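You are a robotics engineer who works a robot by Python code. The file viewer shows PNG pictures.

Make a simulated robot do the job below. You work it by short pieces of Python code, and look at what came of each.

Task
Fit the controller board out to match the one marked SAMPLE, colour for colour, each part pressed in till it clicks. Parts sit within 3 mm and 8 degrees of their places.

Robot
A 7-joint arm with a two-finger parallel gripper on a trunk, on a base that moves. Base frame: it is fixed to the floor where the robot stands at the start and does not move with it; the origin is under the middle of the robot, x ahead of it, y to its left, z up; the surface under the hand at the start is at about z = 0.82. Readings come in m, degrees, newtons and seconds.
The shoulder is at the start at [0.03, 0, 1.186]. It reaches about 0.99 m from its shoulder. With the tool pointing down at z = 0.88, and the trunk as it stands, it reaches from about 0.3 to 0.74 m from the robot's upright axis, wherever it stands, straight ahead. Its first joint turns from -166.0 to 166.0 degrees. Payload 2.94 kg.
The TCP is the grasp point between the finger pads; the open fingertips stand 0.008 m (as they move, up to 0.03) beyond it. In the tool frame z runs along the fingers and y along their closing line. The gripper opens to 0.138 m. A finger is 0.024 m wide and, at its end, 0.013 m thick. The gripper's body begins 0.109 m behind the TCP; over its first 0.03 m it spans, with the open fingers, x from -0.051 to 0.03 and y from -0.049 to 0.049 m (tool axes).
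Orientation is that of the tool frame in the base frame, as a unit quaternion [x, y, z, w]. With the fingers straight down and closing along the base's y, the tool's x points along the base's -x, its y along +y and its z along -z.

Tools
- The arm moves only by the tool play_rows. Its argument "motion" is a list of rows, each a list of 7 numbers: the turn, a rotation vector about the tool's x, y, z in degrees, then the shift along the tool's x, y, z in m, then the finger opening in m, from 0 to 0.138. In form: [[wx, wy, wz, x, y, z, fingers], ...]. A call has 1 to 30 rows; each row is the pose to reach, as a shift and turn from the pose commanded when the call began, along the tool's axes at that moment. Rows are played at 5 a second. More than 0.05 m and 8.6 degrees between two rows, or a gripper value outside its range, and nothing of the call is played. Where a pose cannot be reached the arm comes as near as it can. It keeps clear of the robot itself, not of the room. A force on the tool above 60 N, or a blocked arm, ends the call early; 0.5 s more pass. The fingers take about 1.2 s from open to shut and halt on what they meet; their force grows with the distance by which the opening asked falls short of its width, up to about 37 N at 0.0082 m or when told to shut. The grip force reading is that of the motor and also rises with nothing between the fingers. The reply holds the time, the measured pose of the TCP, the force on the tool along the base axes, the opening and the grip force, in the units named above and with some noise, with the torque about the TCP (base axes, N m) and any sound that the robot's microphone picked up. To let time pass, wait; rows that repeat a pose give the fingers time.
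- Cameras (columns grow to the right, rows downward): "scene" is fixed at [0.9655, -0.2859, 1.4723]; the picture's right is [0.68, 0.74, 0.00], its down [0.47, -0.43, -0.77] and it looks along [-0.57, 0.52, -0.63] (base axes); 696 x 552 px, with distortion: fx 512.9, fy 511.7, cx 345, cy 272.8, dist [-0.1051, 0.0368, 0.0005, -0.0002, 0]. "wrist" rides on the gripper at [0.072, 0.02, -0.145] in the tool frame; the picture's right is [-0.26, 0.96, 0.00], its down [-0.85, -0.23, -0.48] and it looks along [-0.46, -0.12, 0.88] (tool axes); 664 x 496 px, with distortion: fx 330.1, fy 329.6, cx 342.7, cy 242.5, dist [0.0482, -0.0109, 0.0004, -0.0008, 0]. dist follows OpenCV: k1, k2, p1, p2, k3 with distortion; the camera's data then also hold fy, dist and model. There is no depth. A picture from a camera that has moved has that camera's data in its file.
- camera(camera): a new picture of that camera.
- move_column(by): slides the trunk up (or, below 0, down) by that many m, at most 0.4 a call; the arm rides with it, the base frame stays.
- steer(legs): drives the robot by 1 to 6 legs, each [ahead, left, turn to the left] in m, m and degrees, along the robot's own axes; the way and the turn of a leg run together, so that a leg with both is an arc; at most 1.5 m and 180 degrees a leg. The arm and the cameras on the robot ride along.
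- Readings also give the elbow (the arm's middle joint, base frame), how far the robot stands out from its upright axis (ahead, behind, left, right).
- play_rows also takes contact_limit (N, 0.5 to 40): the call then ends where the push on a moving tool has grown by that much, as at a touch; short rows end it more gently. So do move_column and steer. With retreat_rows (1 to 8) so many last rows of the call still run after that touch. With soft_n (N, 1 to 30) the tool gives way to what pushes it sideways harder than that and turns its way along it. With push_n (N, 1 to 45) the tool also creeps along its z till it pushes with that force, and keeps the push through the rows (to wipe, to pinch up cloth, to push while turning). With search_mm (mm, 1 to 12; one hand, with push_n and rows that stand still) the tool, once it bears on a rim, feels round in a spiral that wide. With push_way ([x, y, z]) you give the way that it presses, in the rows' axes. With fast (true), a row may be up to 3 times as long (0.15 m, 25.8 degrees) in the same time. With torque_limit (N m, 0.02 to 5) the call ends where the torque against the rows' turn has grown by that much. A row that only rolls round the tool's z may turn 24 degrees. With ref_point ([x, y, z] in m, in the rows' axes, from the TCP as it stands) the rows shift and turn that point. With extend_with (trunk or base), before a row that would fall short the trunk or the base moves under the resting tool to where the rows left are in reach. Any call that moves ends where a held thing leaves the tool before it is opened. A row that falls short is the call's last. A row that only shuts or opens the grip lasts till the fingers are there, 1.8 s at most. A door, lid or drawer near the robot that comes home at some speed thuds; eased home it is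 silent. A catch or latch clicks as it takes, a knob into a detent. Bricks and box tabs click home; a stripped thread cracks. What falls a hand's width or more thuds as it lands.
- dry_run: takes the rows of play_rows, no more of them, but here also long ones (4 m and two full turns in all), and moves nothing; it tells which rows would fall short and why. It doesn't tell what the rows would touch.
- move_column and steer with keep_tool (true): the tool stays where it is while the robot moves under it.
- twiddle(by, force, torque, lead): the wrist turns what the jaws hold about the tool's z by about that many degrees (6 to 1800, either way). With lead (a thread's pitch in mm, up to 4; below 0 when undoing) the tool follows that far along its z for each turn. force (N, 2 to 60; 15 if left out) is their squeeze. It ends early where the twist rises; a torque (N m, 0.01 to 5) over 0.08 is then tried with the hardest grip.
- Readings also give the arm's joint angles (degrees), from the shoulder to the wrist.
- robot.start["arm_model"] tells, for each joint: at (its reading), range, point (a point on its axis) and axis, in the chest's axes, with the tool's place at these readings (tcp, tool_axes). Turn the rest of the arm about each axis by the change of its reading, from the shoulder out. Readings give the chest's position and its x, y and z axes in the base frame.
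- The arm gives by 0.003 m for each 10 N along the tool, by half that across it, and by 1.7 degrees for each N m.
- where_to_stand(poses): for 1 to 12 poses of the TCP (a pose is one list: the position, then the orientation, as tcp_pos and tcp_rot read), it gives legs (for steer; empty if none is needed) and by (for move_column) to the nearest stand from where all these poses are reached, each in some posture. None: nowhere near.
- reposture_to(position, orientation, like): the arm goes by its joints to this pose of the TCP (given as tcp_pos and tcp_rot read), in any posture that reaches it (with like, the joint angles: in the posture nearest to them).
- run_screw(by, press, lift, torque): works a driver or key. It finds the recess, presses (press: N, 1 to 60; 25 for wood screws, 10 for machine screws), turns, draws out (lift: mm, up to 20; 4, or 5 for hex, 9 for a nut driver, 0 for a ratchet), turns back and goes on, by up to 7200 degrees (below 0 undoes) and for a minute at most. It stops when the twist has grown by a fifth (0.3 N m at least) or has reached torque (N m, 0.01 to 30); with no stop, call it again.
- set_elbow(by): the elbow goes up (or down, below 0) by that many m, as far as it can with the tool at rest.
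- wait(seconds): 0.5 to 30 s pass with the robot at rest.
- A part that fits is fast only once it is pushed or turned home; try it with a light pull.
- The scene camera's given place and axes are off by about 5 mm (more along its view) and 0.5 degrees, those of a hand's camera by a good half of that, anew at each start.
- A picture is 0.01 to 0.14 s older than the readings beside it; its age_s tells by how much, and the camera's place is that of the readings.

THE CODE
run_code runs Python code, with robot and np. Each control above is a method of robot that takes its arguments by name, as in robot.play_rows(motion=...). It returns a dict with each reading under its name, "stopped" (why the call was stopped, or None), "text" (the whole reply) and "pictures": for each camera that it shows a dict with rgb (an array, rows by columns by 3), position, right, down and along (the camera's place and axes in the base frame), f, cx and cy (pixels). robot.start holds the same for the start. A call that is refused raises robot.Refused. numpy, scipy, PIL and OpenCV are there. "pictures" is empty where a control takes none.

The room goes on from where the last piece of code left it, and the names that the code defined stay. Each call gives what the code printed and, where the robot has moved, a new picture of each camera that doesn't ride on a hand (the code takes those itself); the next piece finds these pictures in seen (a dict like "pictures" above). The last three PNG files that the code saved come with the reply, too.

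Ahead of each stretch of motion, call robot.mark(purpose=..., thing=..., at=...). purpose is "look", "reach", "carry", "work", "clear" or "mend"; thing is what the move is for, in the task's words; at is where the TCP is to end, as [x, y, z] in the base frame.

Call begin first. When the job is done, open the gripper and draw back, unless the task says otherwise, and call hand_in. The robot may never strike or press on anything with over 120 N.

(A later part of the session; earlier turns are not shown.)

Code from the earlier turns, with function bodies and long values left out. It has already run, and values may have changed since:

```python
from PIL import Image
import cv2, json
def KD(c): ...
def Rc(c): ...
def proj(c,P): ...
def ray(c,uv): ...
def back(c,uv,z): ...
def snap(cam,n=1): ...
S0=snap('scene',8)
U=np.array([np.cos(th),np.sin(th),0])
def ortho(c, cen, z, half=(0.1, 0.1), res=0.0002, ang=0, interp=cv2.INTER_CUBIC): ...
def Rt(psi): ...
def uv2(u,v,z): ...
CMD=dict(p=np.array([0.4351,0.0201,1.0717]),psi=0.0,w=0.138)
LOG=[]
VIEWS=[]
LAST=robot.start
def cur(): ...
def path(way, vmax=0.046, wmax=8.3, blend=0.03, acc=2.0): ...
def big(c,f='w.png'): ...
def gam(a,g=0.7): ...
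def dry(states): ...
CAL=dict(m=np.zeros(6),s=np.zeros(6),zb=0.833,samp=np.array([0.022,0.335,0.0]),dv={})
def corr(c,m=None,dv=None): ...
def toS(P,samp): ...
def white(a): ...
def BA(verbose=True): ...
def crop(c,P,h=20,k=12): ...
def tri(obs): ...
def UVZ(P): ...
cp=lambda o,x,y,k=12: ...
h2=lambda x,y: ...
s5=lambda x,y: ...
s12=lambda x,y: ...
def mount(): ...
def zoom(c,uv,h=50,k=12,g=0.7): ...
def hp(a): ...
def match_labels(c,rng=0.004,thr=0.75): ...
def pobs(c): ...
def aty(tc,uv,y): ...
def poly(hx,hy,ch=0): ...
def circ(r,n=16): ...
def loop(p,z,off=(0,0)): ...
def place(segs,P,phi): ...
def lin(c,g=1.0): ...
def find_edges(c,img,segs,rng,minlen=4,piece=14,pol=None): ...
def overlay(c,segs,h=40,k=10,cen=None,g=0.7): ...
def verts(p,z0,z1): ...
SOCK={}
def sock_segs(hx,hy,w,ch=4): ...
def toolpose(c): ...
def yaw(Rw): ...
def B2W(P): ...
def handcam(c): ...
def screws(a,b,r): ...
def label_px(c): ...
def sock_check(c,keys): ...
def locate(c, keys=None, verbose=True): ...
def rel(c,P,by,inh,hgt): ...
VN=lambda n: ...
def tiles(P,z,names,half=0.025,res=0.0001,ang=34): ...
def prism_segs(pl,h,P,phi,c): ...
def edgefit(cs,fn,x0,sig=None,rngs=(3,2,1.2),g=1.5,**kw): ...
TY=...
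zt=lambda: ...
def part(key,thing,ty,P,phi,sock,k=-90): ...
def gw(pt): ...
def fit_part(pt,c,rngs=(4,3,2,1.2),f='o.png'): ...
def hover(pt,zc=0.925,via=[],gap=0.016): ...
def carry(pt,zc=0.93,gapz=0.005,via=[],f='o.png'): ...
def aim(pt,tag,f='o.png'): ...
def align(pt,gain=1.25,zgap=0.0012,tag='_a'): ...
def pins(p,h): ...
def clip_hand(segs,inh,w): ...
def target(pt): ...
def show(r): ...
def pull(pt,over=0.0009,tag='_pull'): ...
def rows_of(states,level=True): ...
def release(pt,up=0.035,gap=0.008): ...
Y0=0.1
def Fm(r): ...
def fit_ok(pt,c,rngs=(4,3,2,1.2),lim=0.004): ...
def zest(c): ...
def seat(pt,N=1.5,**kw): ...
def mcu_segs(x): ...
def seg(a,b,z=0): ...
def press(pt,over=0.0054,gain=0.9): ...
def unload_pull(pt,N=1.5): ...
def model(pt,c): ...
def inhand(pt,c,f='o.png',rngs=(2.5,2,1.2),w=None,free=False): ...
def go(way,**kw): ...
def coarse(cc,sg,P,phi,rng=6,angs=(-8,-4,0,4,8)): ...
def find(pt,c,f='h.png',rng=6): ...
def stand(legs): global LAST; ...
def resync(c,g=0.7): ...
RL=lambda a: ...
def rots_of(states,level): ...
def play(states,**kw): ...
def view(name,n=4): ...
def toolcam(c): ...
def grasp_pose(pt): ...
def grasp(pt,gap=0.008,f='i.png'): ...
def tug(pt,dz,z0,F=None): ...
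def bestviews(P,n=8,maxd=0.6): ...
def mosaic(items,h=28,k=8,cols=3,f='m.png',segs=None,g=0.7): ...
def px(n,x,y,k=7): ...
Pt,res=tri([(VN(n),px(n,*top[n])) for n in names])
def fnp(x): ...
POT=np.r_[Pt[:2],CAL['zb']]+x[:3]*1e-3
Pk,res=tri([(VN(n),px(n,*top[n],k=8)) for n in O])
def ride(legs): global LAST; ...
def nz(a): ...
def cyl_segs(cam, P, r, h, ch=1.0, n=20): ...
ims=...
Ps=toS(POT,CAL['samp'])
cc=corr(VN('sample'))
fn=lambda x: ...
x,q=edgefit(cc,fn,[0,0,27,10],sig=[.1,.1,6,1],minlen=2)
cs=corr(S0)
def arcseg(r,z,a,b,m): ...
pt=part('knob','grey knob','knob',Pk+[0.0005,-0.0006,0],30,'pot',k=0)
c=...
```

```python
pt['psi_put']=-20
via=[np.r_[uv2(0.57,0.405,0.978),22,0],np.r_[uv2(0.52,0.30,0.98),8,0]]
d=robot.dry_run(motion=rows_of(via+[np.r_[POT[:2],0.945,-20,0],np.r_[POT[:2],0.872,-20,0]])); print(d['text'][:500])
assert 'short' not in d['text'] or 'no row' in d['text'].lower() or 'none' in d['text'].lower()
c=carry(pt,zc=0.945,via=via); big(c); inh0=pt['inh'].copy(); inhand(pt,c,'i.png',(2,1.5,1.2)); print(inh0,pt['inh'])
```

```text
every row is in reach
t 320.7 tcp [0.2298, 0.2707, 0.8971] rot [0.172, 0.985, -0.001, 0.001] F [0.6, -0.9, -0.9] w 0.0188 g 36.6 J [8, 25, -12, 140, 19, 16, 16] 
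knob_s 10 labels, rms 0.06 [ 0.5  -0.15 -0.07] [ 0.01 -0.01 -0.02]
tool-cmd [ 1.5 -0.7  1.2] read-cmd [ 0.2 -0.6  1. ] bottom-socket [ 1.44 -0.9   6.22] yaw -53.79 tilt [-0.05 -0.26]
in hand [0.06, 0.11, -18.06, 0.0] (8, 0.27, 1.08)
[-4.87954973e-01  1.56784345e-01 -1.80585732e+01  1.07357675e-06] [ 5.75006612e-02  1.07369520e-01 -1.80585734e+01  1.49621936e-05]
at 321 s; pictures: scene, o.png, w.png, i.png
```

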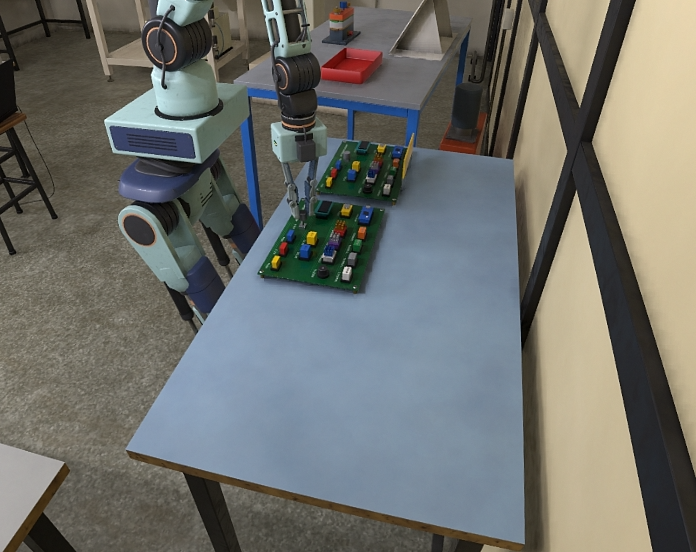

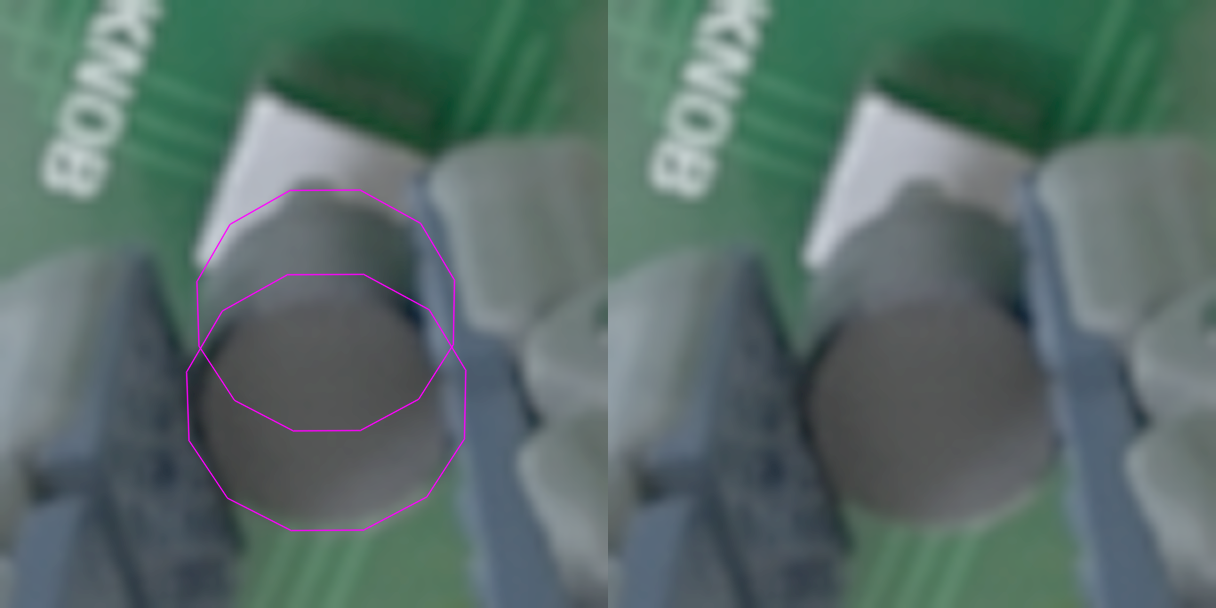

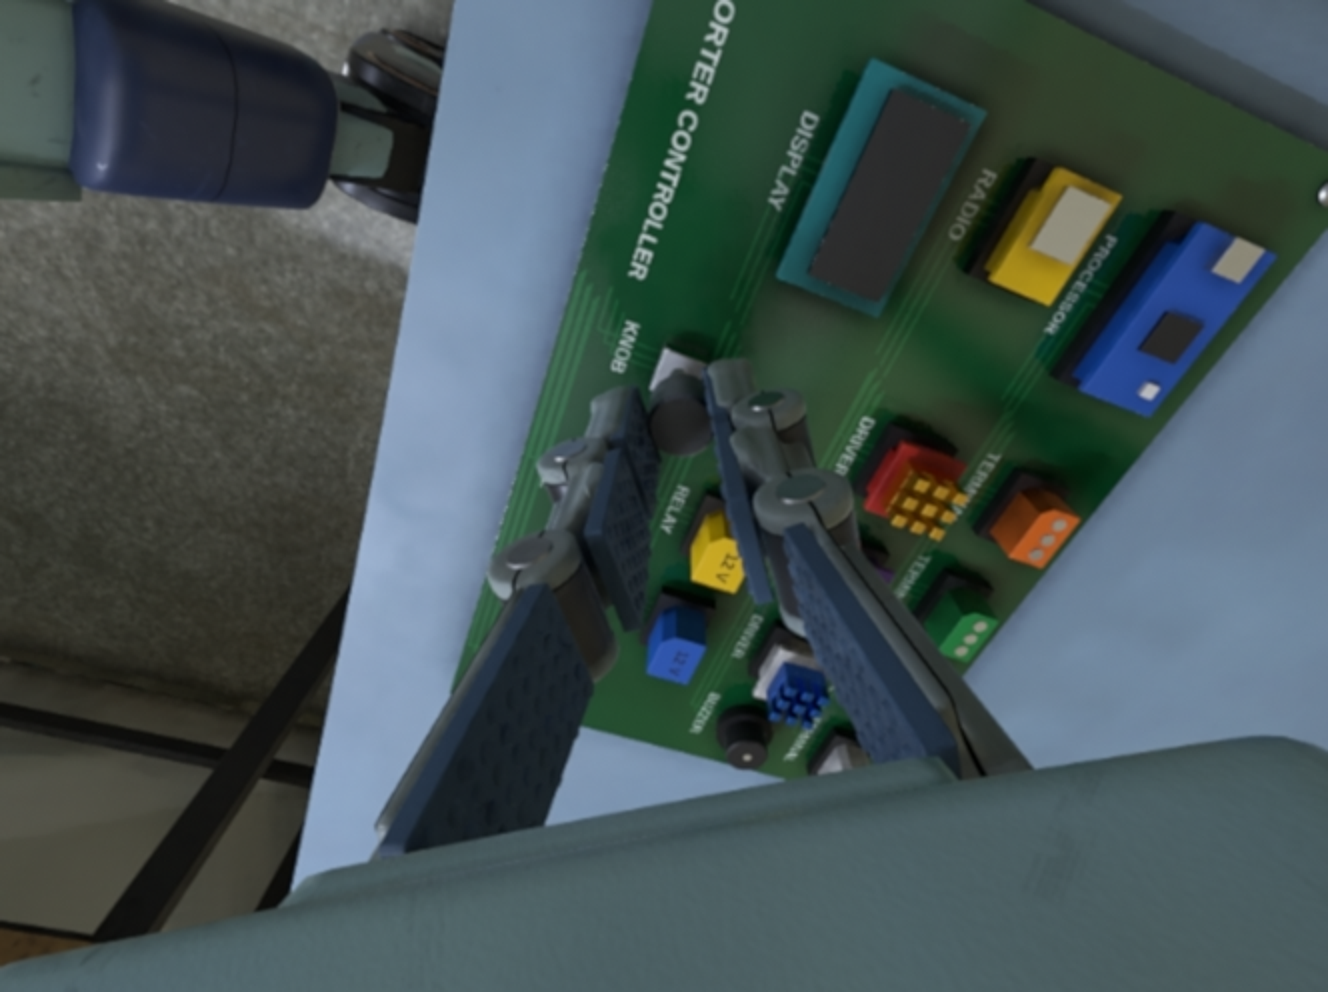

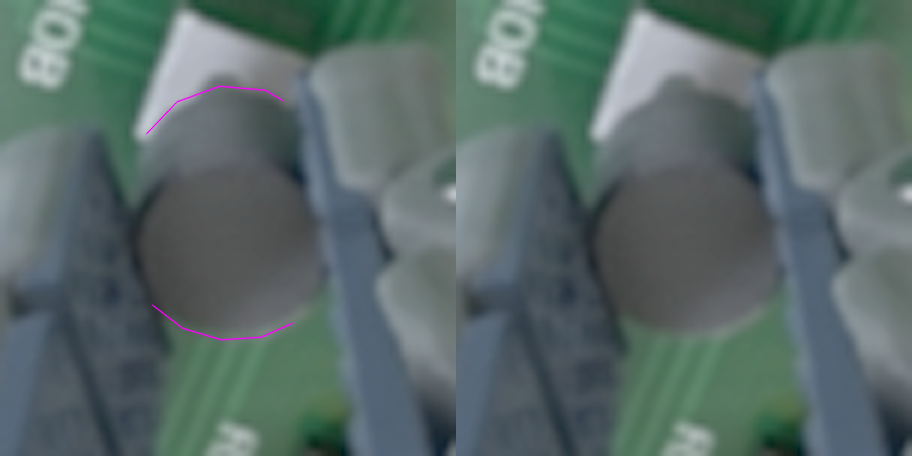

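```python
c=view('knob_s2',8); locate(c); hc=handcam(c)
def fn(x): return place(np.r_[arcseg(x[2],-1,-55,50,6),arcseg(x[2],-17,135,225,6)],np.r_[x[:2],pt['inh'][2]]*1e-3,0)
for sig in([2,0.15,0.01],[2,0.15,1],[2,2,1]):
    x,q=edgefit(hc,fn,[0,Y0,9.45],sig=sig,minlen=2,rngs=(2,1.5,1.2)); print(x.round(2),q)
cen=proj(hc,pt['inh'][:3]*1e-3-[0,0,0.008])
cc=corr(c); sq=np.array([[1,1],[1,-1],[-1,-1],[-1,1]])*7.04
Image.fromarray(np.hstack([overlay(hc,fn(x),34,10,cen),overlay(cc,np.r_[place(loop(sq,0),POT,34),place(loop(circ(2.9,12),0),POT,0)],34,10,cen)])).save('a.png')
d,dy=rel(c,*target(pt),pt['inh'],17)
```

```text
knob_s2 10 labels, rms 0.06 [ 0.51 -0.14 -0.07] [ 0.01 -0.01 -0.02]
[0.2  0.17 9.45] (12, 0.22, 0.59)
[0.29 0.15 9.55] (12, 0.15, 0.81)
[0.27 0.2  9.55] (12, 0.17, 0.76)
tool-cmd [ 1.5 -0.7  1.2] read-cmd [ 0.2 -0.6  1. ] bottom-socket [ 1.72 -1.37  6.23] yaw -53.79 tilt [-0.05 -0.26]
at 321 s; pictures: a.png
```

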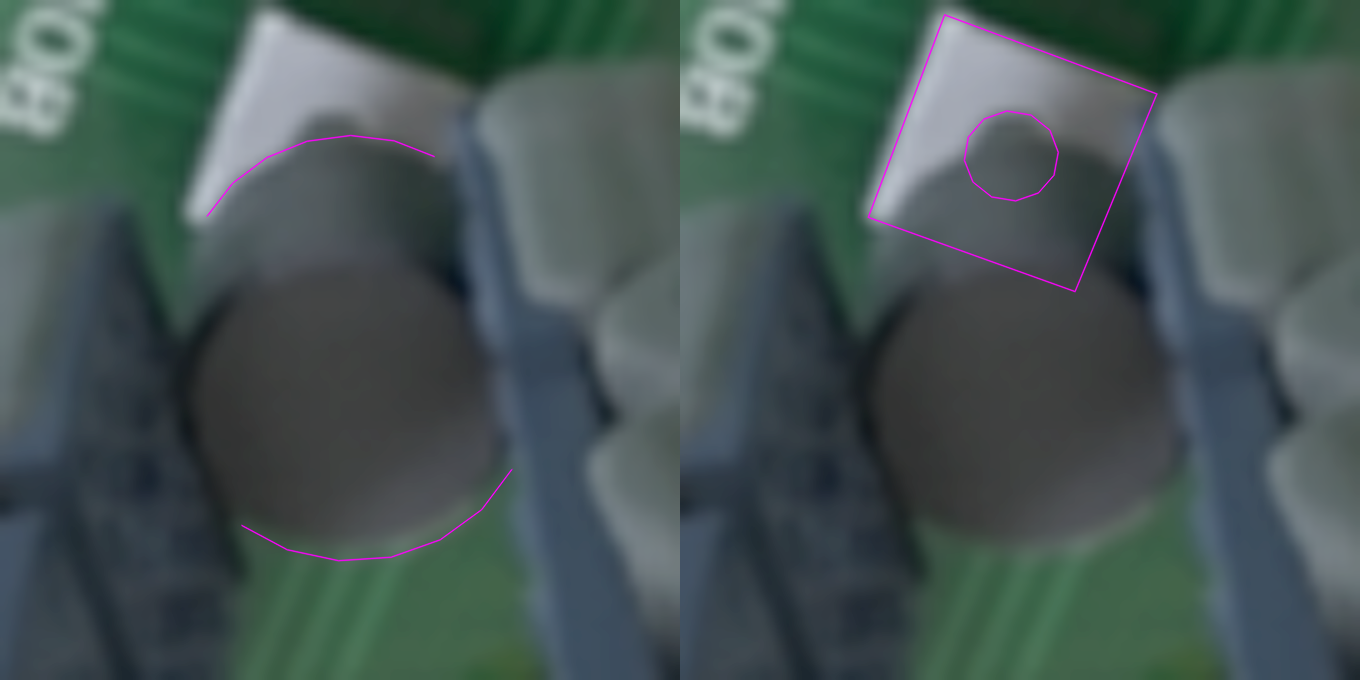

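```python
pt['inh'][:2]=[0.15,0.16]; aim(pt,'_s3',None)
def press(pt,over=0.0054,gain=0.9,n=7):
    assert np.linalg.norm(pt['d'][:2])<0.0035 and len(VIEWS[-1]['obs'])>=3
    dep=TY[pt['ty']].get('dep',5.8)*1e-3; e=toolpose(VIEWS[-1])[0][2]-CMD['p'][2]
    s=cur(); s[:2]-=gain*pt['d'][:2]; s[3]-=pt['dy'] if abs(pt['dy'])>0.25 else 0; zr=s[2]-pt['d'][2]; zs=zr-dep
    robot.mark(purpose='work',thing=pt['thing'],at=[float(s[0]),float(s[1]),float(zs)])
    zz=[zr+pt['d'][2]*t for t in(0.75,0.45,0.18)]+list(np.linspace(zr+max(e,0)*0.5,zs+0.7*e-over,n)[1:])
    st=[np.r_[s[:2],z,s[3:]] for z in zz]
    r=play(st+[st[-1]]*2,contact_limit=26); aim(pt,'_p','p.png'); return r
r=seat(pt,N=1.0,gain=0.97,n=10,over=0.0052)
```

```text
knob_s3 10 labels, rms 0.06 [ 0.51 -0.15 -0.07] [ 0.01 -0.01 -0.02]
tool-cmd [ 1.5 -0.7  1.2] read-cmd [ 0.2 -0.6  1. ] bottom-socket [ 1.82 -1.41  6.23] yaw -53.79 tilt [-0.05 -0.26]
t 323.6 tcp [0.2289, 0.2727, 0.8807] rot [0.172, 0.985, 0.0, 0.003] F [0.58, 1.95, 15.34] w 0.0188 g 37.0 J [11, 28, -9, 140, 21, 12, 14] heard: snap
knob_p 10 labels, rms 0.07 [1.16 0.17 0.69] [0.03 0.05 0.11]
tool-cmd [ 1.4 -0.6  5.4] read-cmd [2.3 0.2 6.2] bottom-socket [  0.2    0.14 -11.2 ] yaw -53.75 tilt [ 0.33 -0.19]
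t 324.9 tcp [0.2289, 0.2727, 0.8807] rot [0.172, 0.985, 0.0, 0.003] F [1.5, 2.35, -0.63] w 0.0188 g 36.6 J [11, 28, -9, 141, 21, 12, 14] 
t 325.8 tcp [0.2289, 0.2727, 0.8807] rot [0.172, 0.985, 0.0, 0.003] F [1.56, 2.69, -3.78] w 0.0188 g 37.3 J [11, 28, -9, 141, 21, 12, 14] 
knob_pull148 10 labels, rms 0.06 [ 0.28  0.   -0.87] [-0.08  0.02 -0.01]
tool-cmd [ 0.8 -0.8  0.1] read-cmd [ 1.7 -0.1  0.9] bottom-socket [  0.15   0.15 -11.19] yaw -53.79 tilt [ 0.22 -0.25]
PULL force [ 1.56  2.69 -3.78] rose mm 0.0 None
OK
at 326 s; pictures: scene, p.png
```

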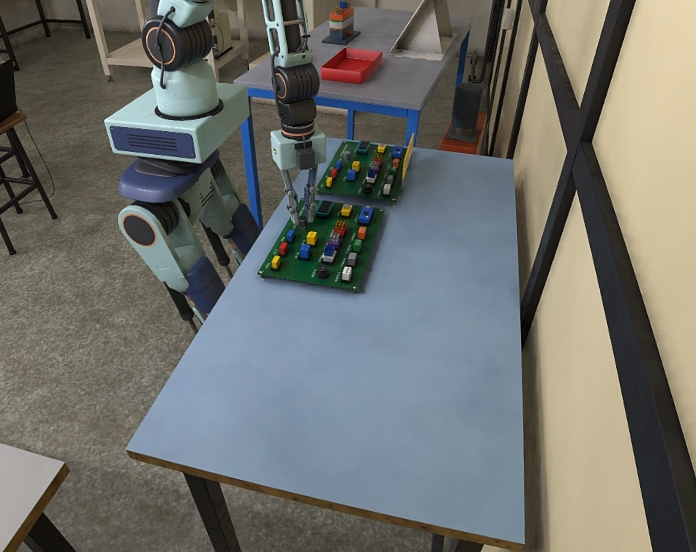

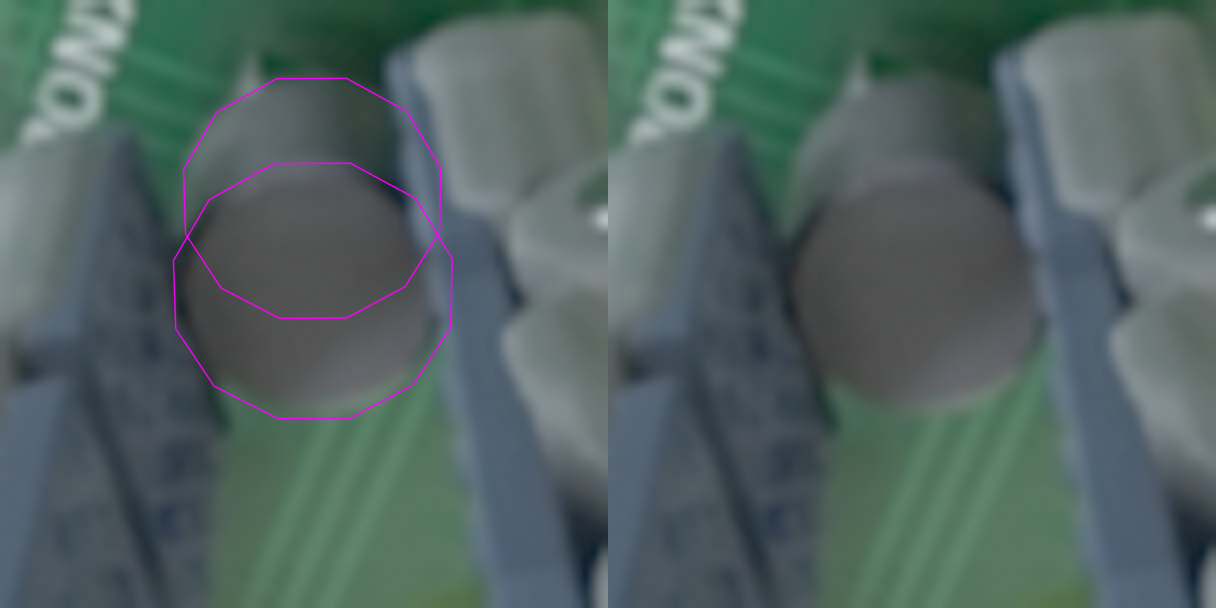

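```python
s=cur(); s[4]=LAST['width']+0.008; s[2]-=0.0006; s[:2]+=Fm(LAST)[:2]*0.00015; m=s.copy(); m[2]+=0.025; e=s.copy(); e[2]+=0.135; e[:2]+=0.015*U[:2]; e[4]=0.11
robot.mark(purpose='clear',thing=pt['thing'],at=[float(a) for a in e[:3]])
w=CMD['w']; CMD['w']=s[4]; st=path([m,e]); CMD['w']=w
r=play([s]+st); print(r['stopped'],r.get('heard'))
c=view('final',8); locate(c); big(c)
cen=uv2(0.405,0.08,0); sa=np.degrees(CAL['samp'][2])
A=ortho(corr(c),cen,CAL['zb']+0.012,(0.17,0.115),0.0003,34); B=ortho(corr(VN('sample')),toS(cen,CAL['samp']),CAL['zb']+0.012,(0.17,0.115),0.0003,34+sa)
Image.fromarray(gam(np.vstack([B,A]))).save('a.png')
ims=[robot.camera(camera='scene')['pictures']['scene']['rgb'].astype(np.float32) for i in range(8)]; SF=np.mean(ims,0).astype(np.uint8)
Image.fromarray(SF[125:305,245:435]).resize((1140,1080),Image.BICUBIC).save('b.png')
```

```text
t 328.4 tcp [0.2414, 0.2784, 1.0155] rot [0.172, 0.985, 0.002, 0.001] F [-1.2, 0.6, 0.2] w 0.1095 g 0.0 J [-3, 7, -23, 135, 4, 38, 30] 
None None
final 19 labels, rms 0.05 [-0.1  -1.86  1.13] [-0.01  0.03  0.02]
at 328 s; pictures: scene, w.png, a.png, b.png
```

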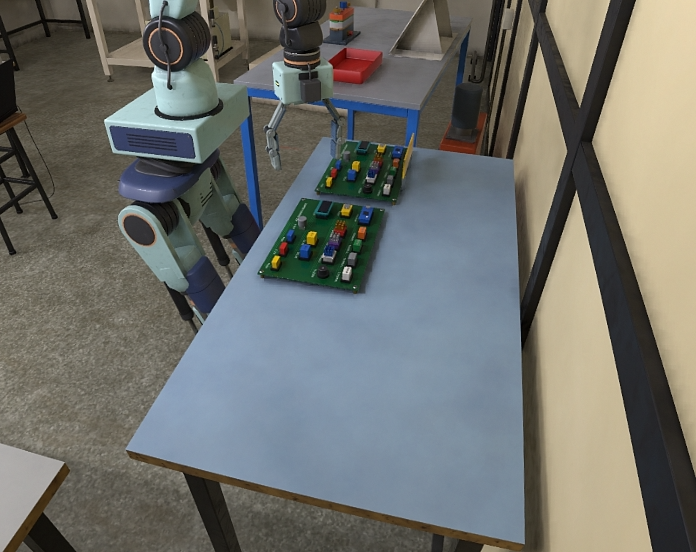

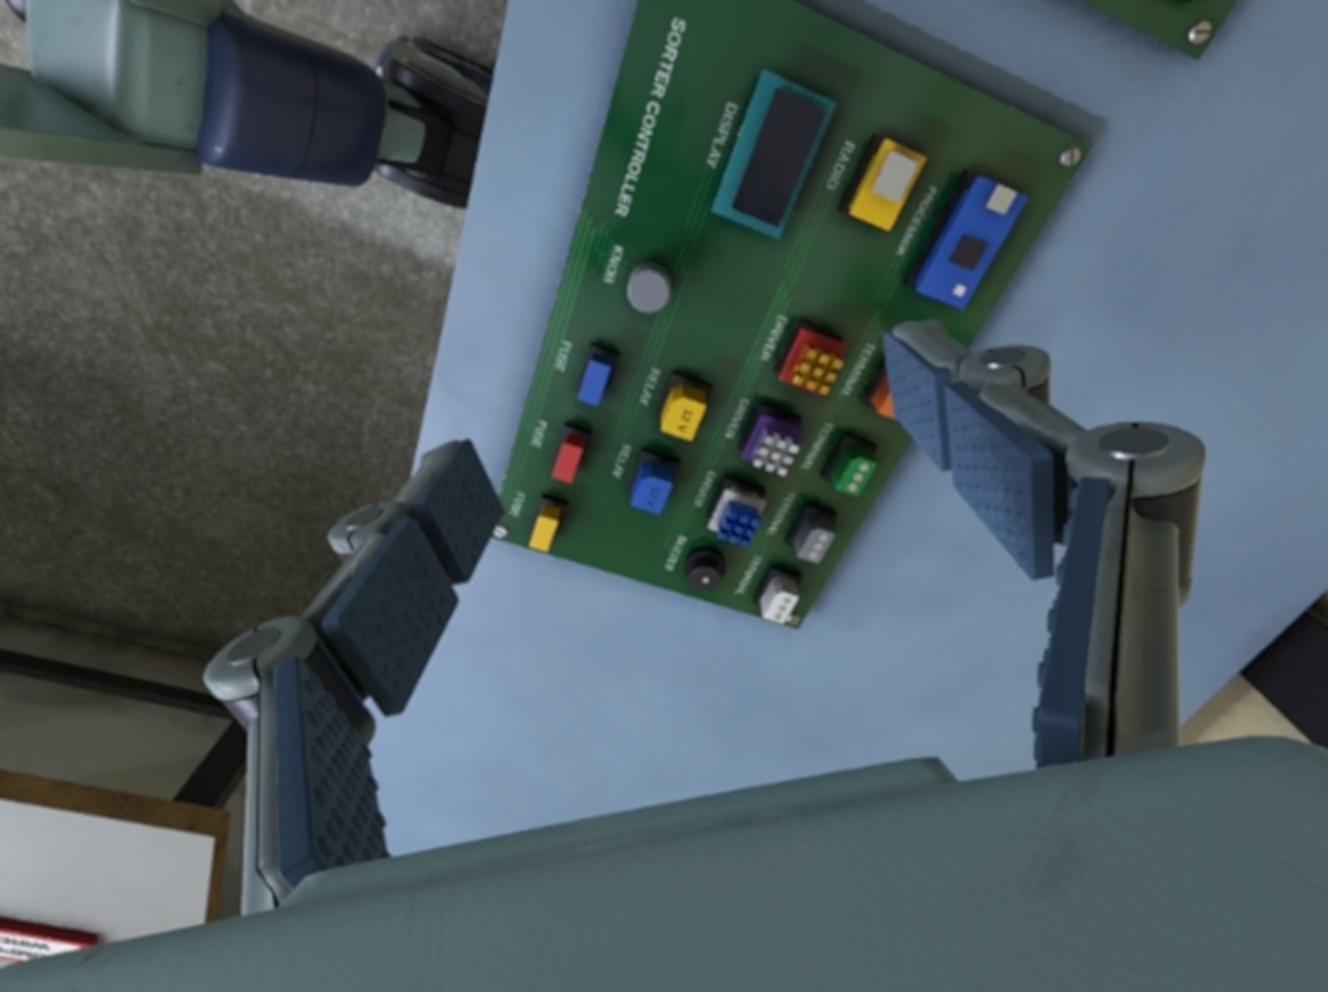

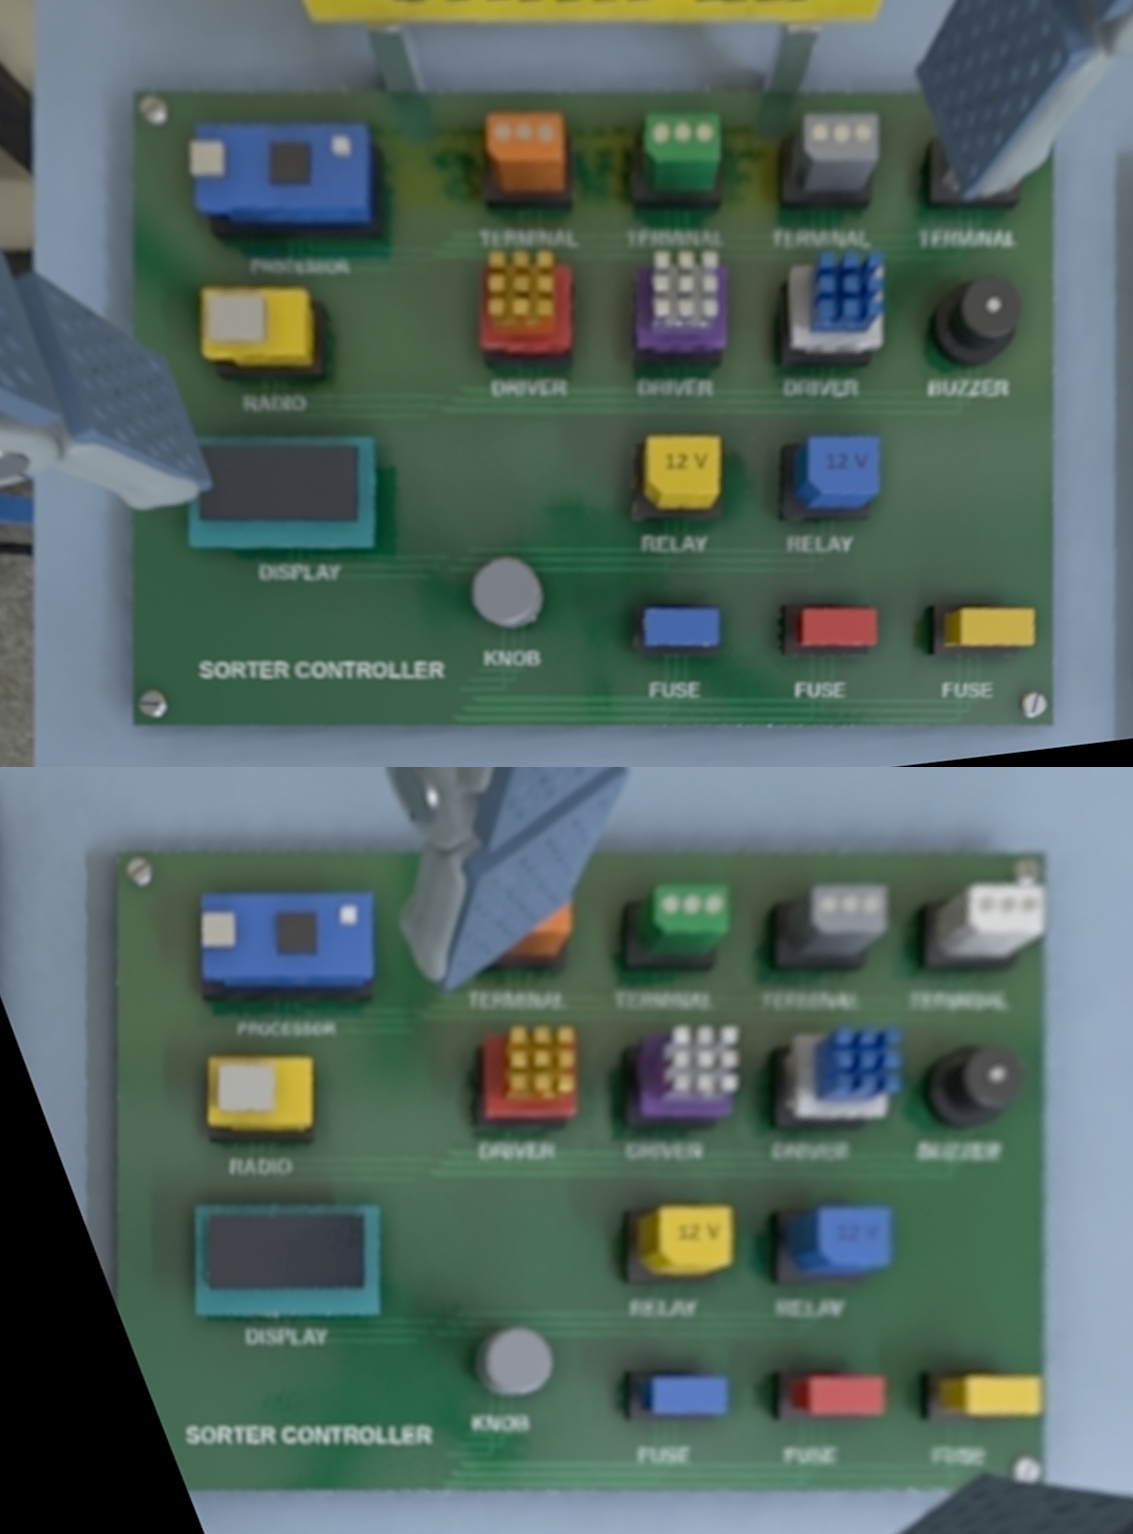

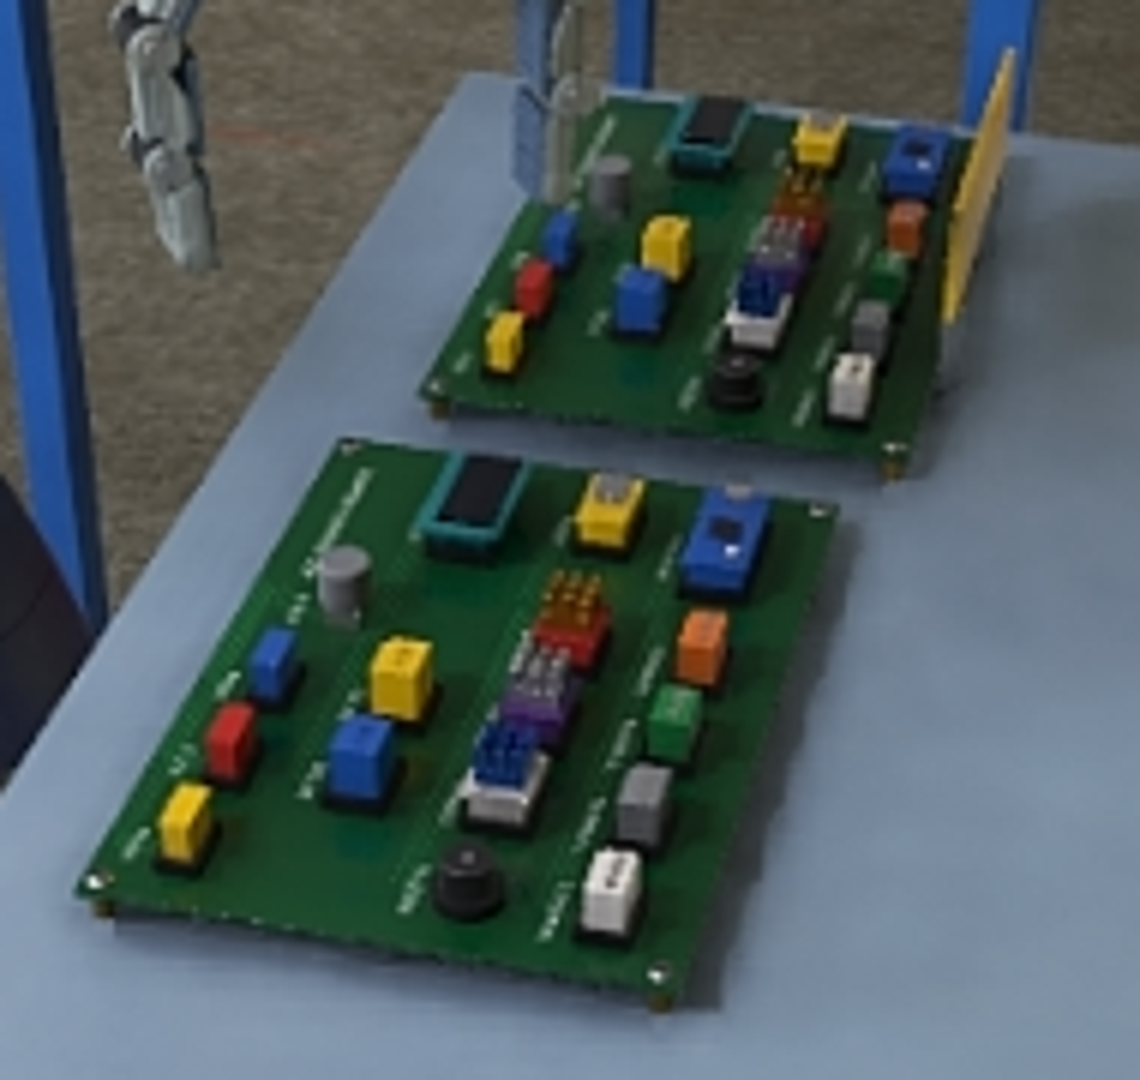

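```python
print([(round(l[2]['time'],1),l[2]['heard']) for l in LOG if l[2].get('heard')])
sa=np.degrees(CAL['samp'][2]); zb=CAL['zb']; items=[]
for k,ty in [('mcu','mcu'),('rad','rad'),('disp','disp'),('T1','term'),('T2','term'),('T3','term'),('T4','term'),('D1','hs'),('D2','hs'),('D3','hs'),('buz','buz'),('R1','relay'),('R2','relay'),('F1','fuse'),('F2','fuse'),('F3','fuse')]:
    P,_=B2W(SOCK[k]['P']); P[2]=zb+TY[ty]['h']*1e-3+(0.017 if ty=='hs' else 0); items.append((k,P))
items.append(('knob',np.r_[POT[:2],zb+0.0247]))
T=[]
for k,P in items:
    cf=corr(VN('knob_s2' if k=='T1' else 'final')); cs=corr(VN('stand134' if k=='T4' else 'sample')); h=0.031 if k in('mcu','disp') else 0.019; res=2*h/220
    pair=[]
    for cc,Q,a in((cs,toS(P,CAL['samp']),34+sa),(cf,P,34)):
        im=np.ascontiguousarray(gam(ortho(cc,Q,P[2],(h,h),res,a))); cv2.line(im,(110,0),(110,220),(255,0,255),1); cv2.line(im,(0,110),(220,110),(255,0,255),1); cv2.circle(im,(110,110),int(0.003/res),(255,0,255),1); cv2.putText(im,k,(3,15),0,0.5,(255,255,255),1); pair.append(im)
    T.append(np.vstack(pair))
T.append(T[0]*0)
Image.fromarray(np.vstack([np.hstack(T[i:i+6]) for i in(0,6,12)])).save('a.png')
```

```text
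[(15.4, 'snap'), (28.5, 'snap'), (40.3, 'snap, pop'), (43.2, 'snap'), (44.8, 'pop'), (47.3, 'snap'), (48.7, 'pop'), (51.3, 'snap'), (68.7, 'snap'), (84.9, 'snap'), (96.9, 'snap'), (111.8, 'snap'), (128.3, 'snap'), (141.9, 'snap'), (155.8, 'snap'), (170.8, 'snap'), (185.5, 'snap'), (203.2, 'snap'), (223.4, 'snap'), (237.2, 'snap'), (241.2, 'pop'), (243.9, 'snap'), (258.4, 'snap'), (274.9, 'snap'), (290.4, 'snap'), (307.7, 'snap'), (323.6, 'snap')]
at 328 s; pictures: a.png
```

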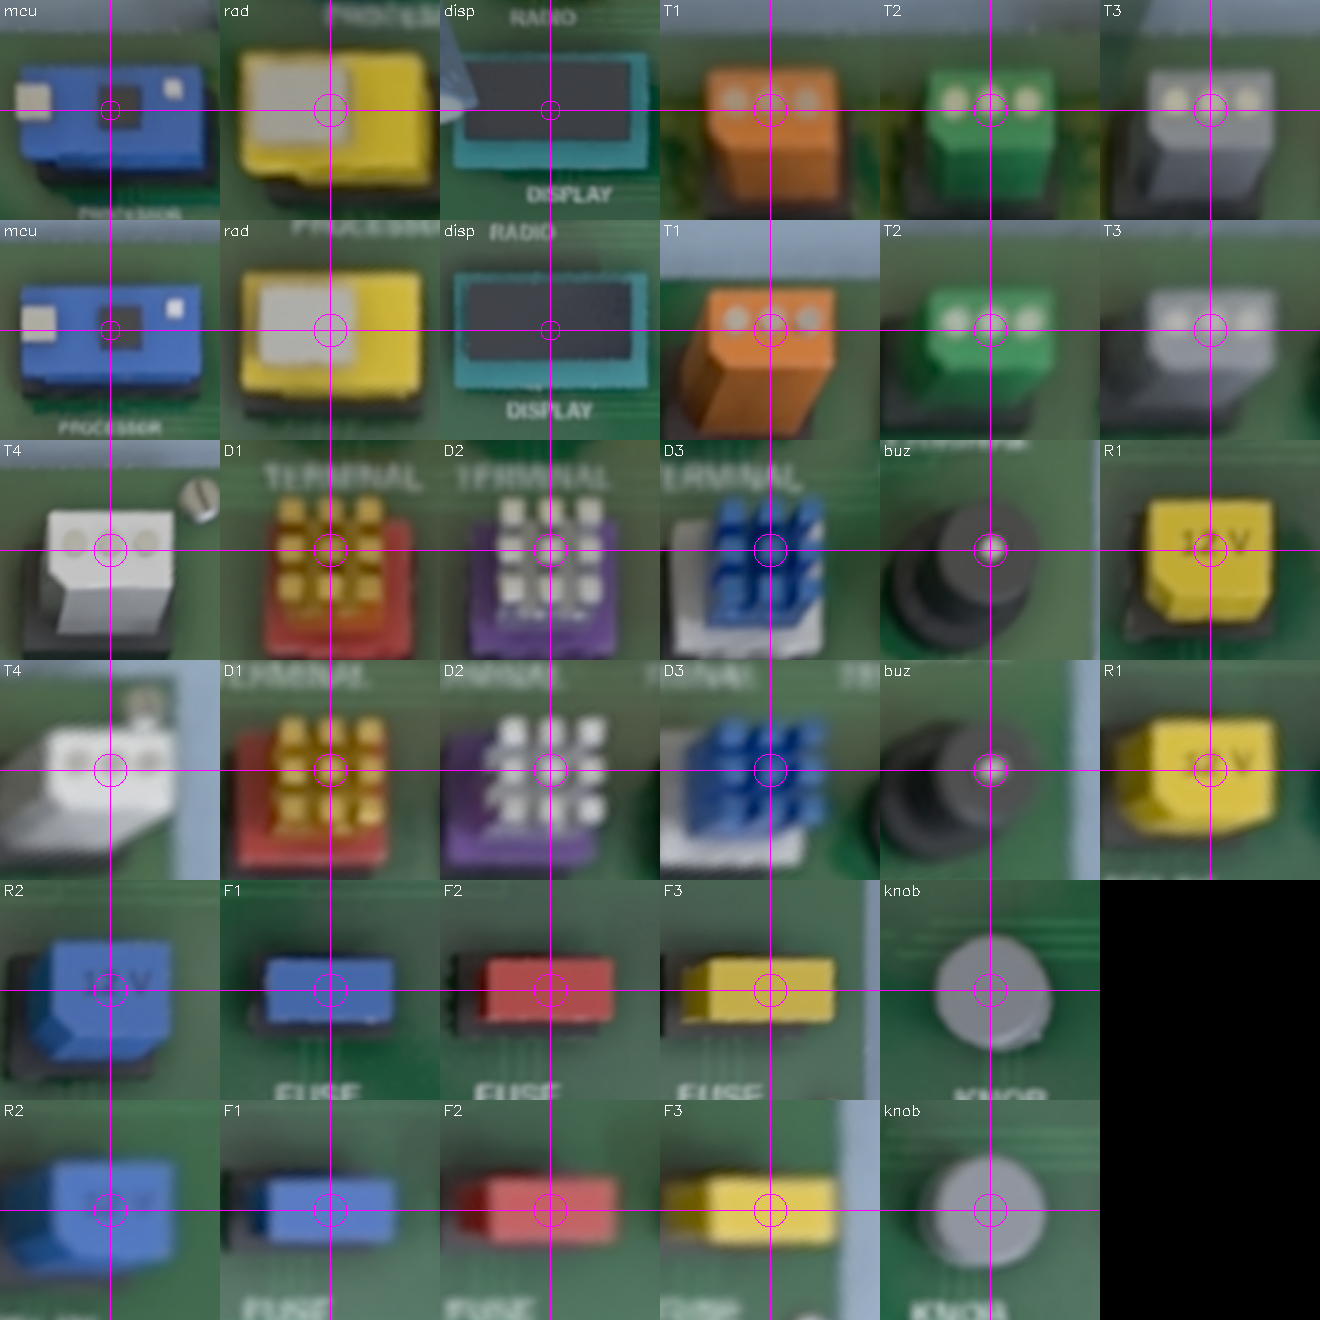

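Request:
hand_in()

```text
Handed in.
```

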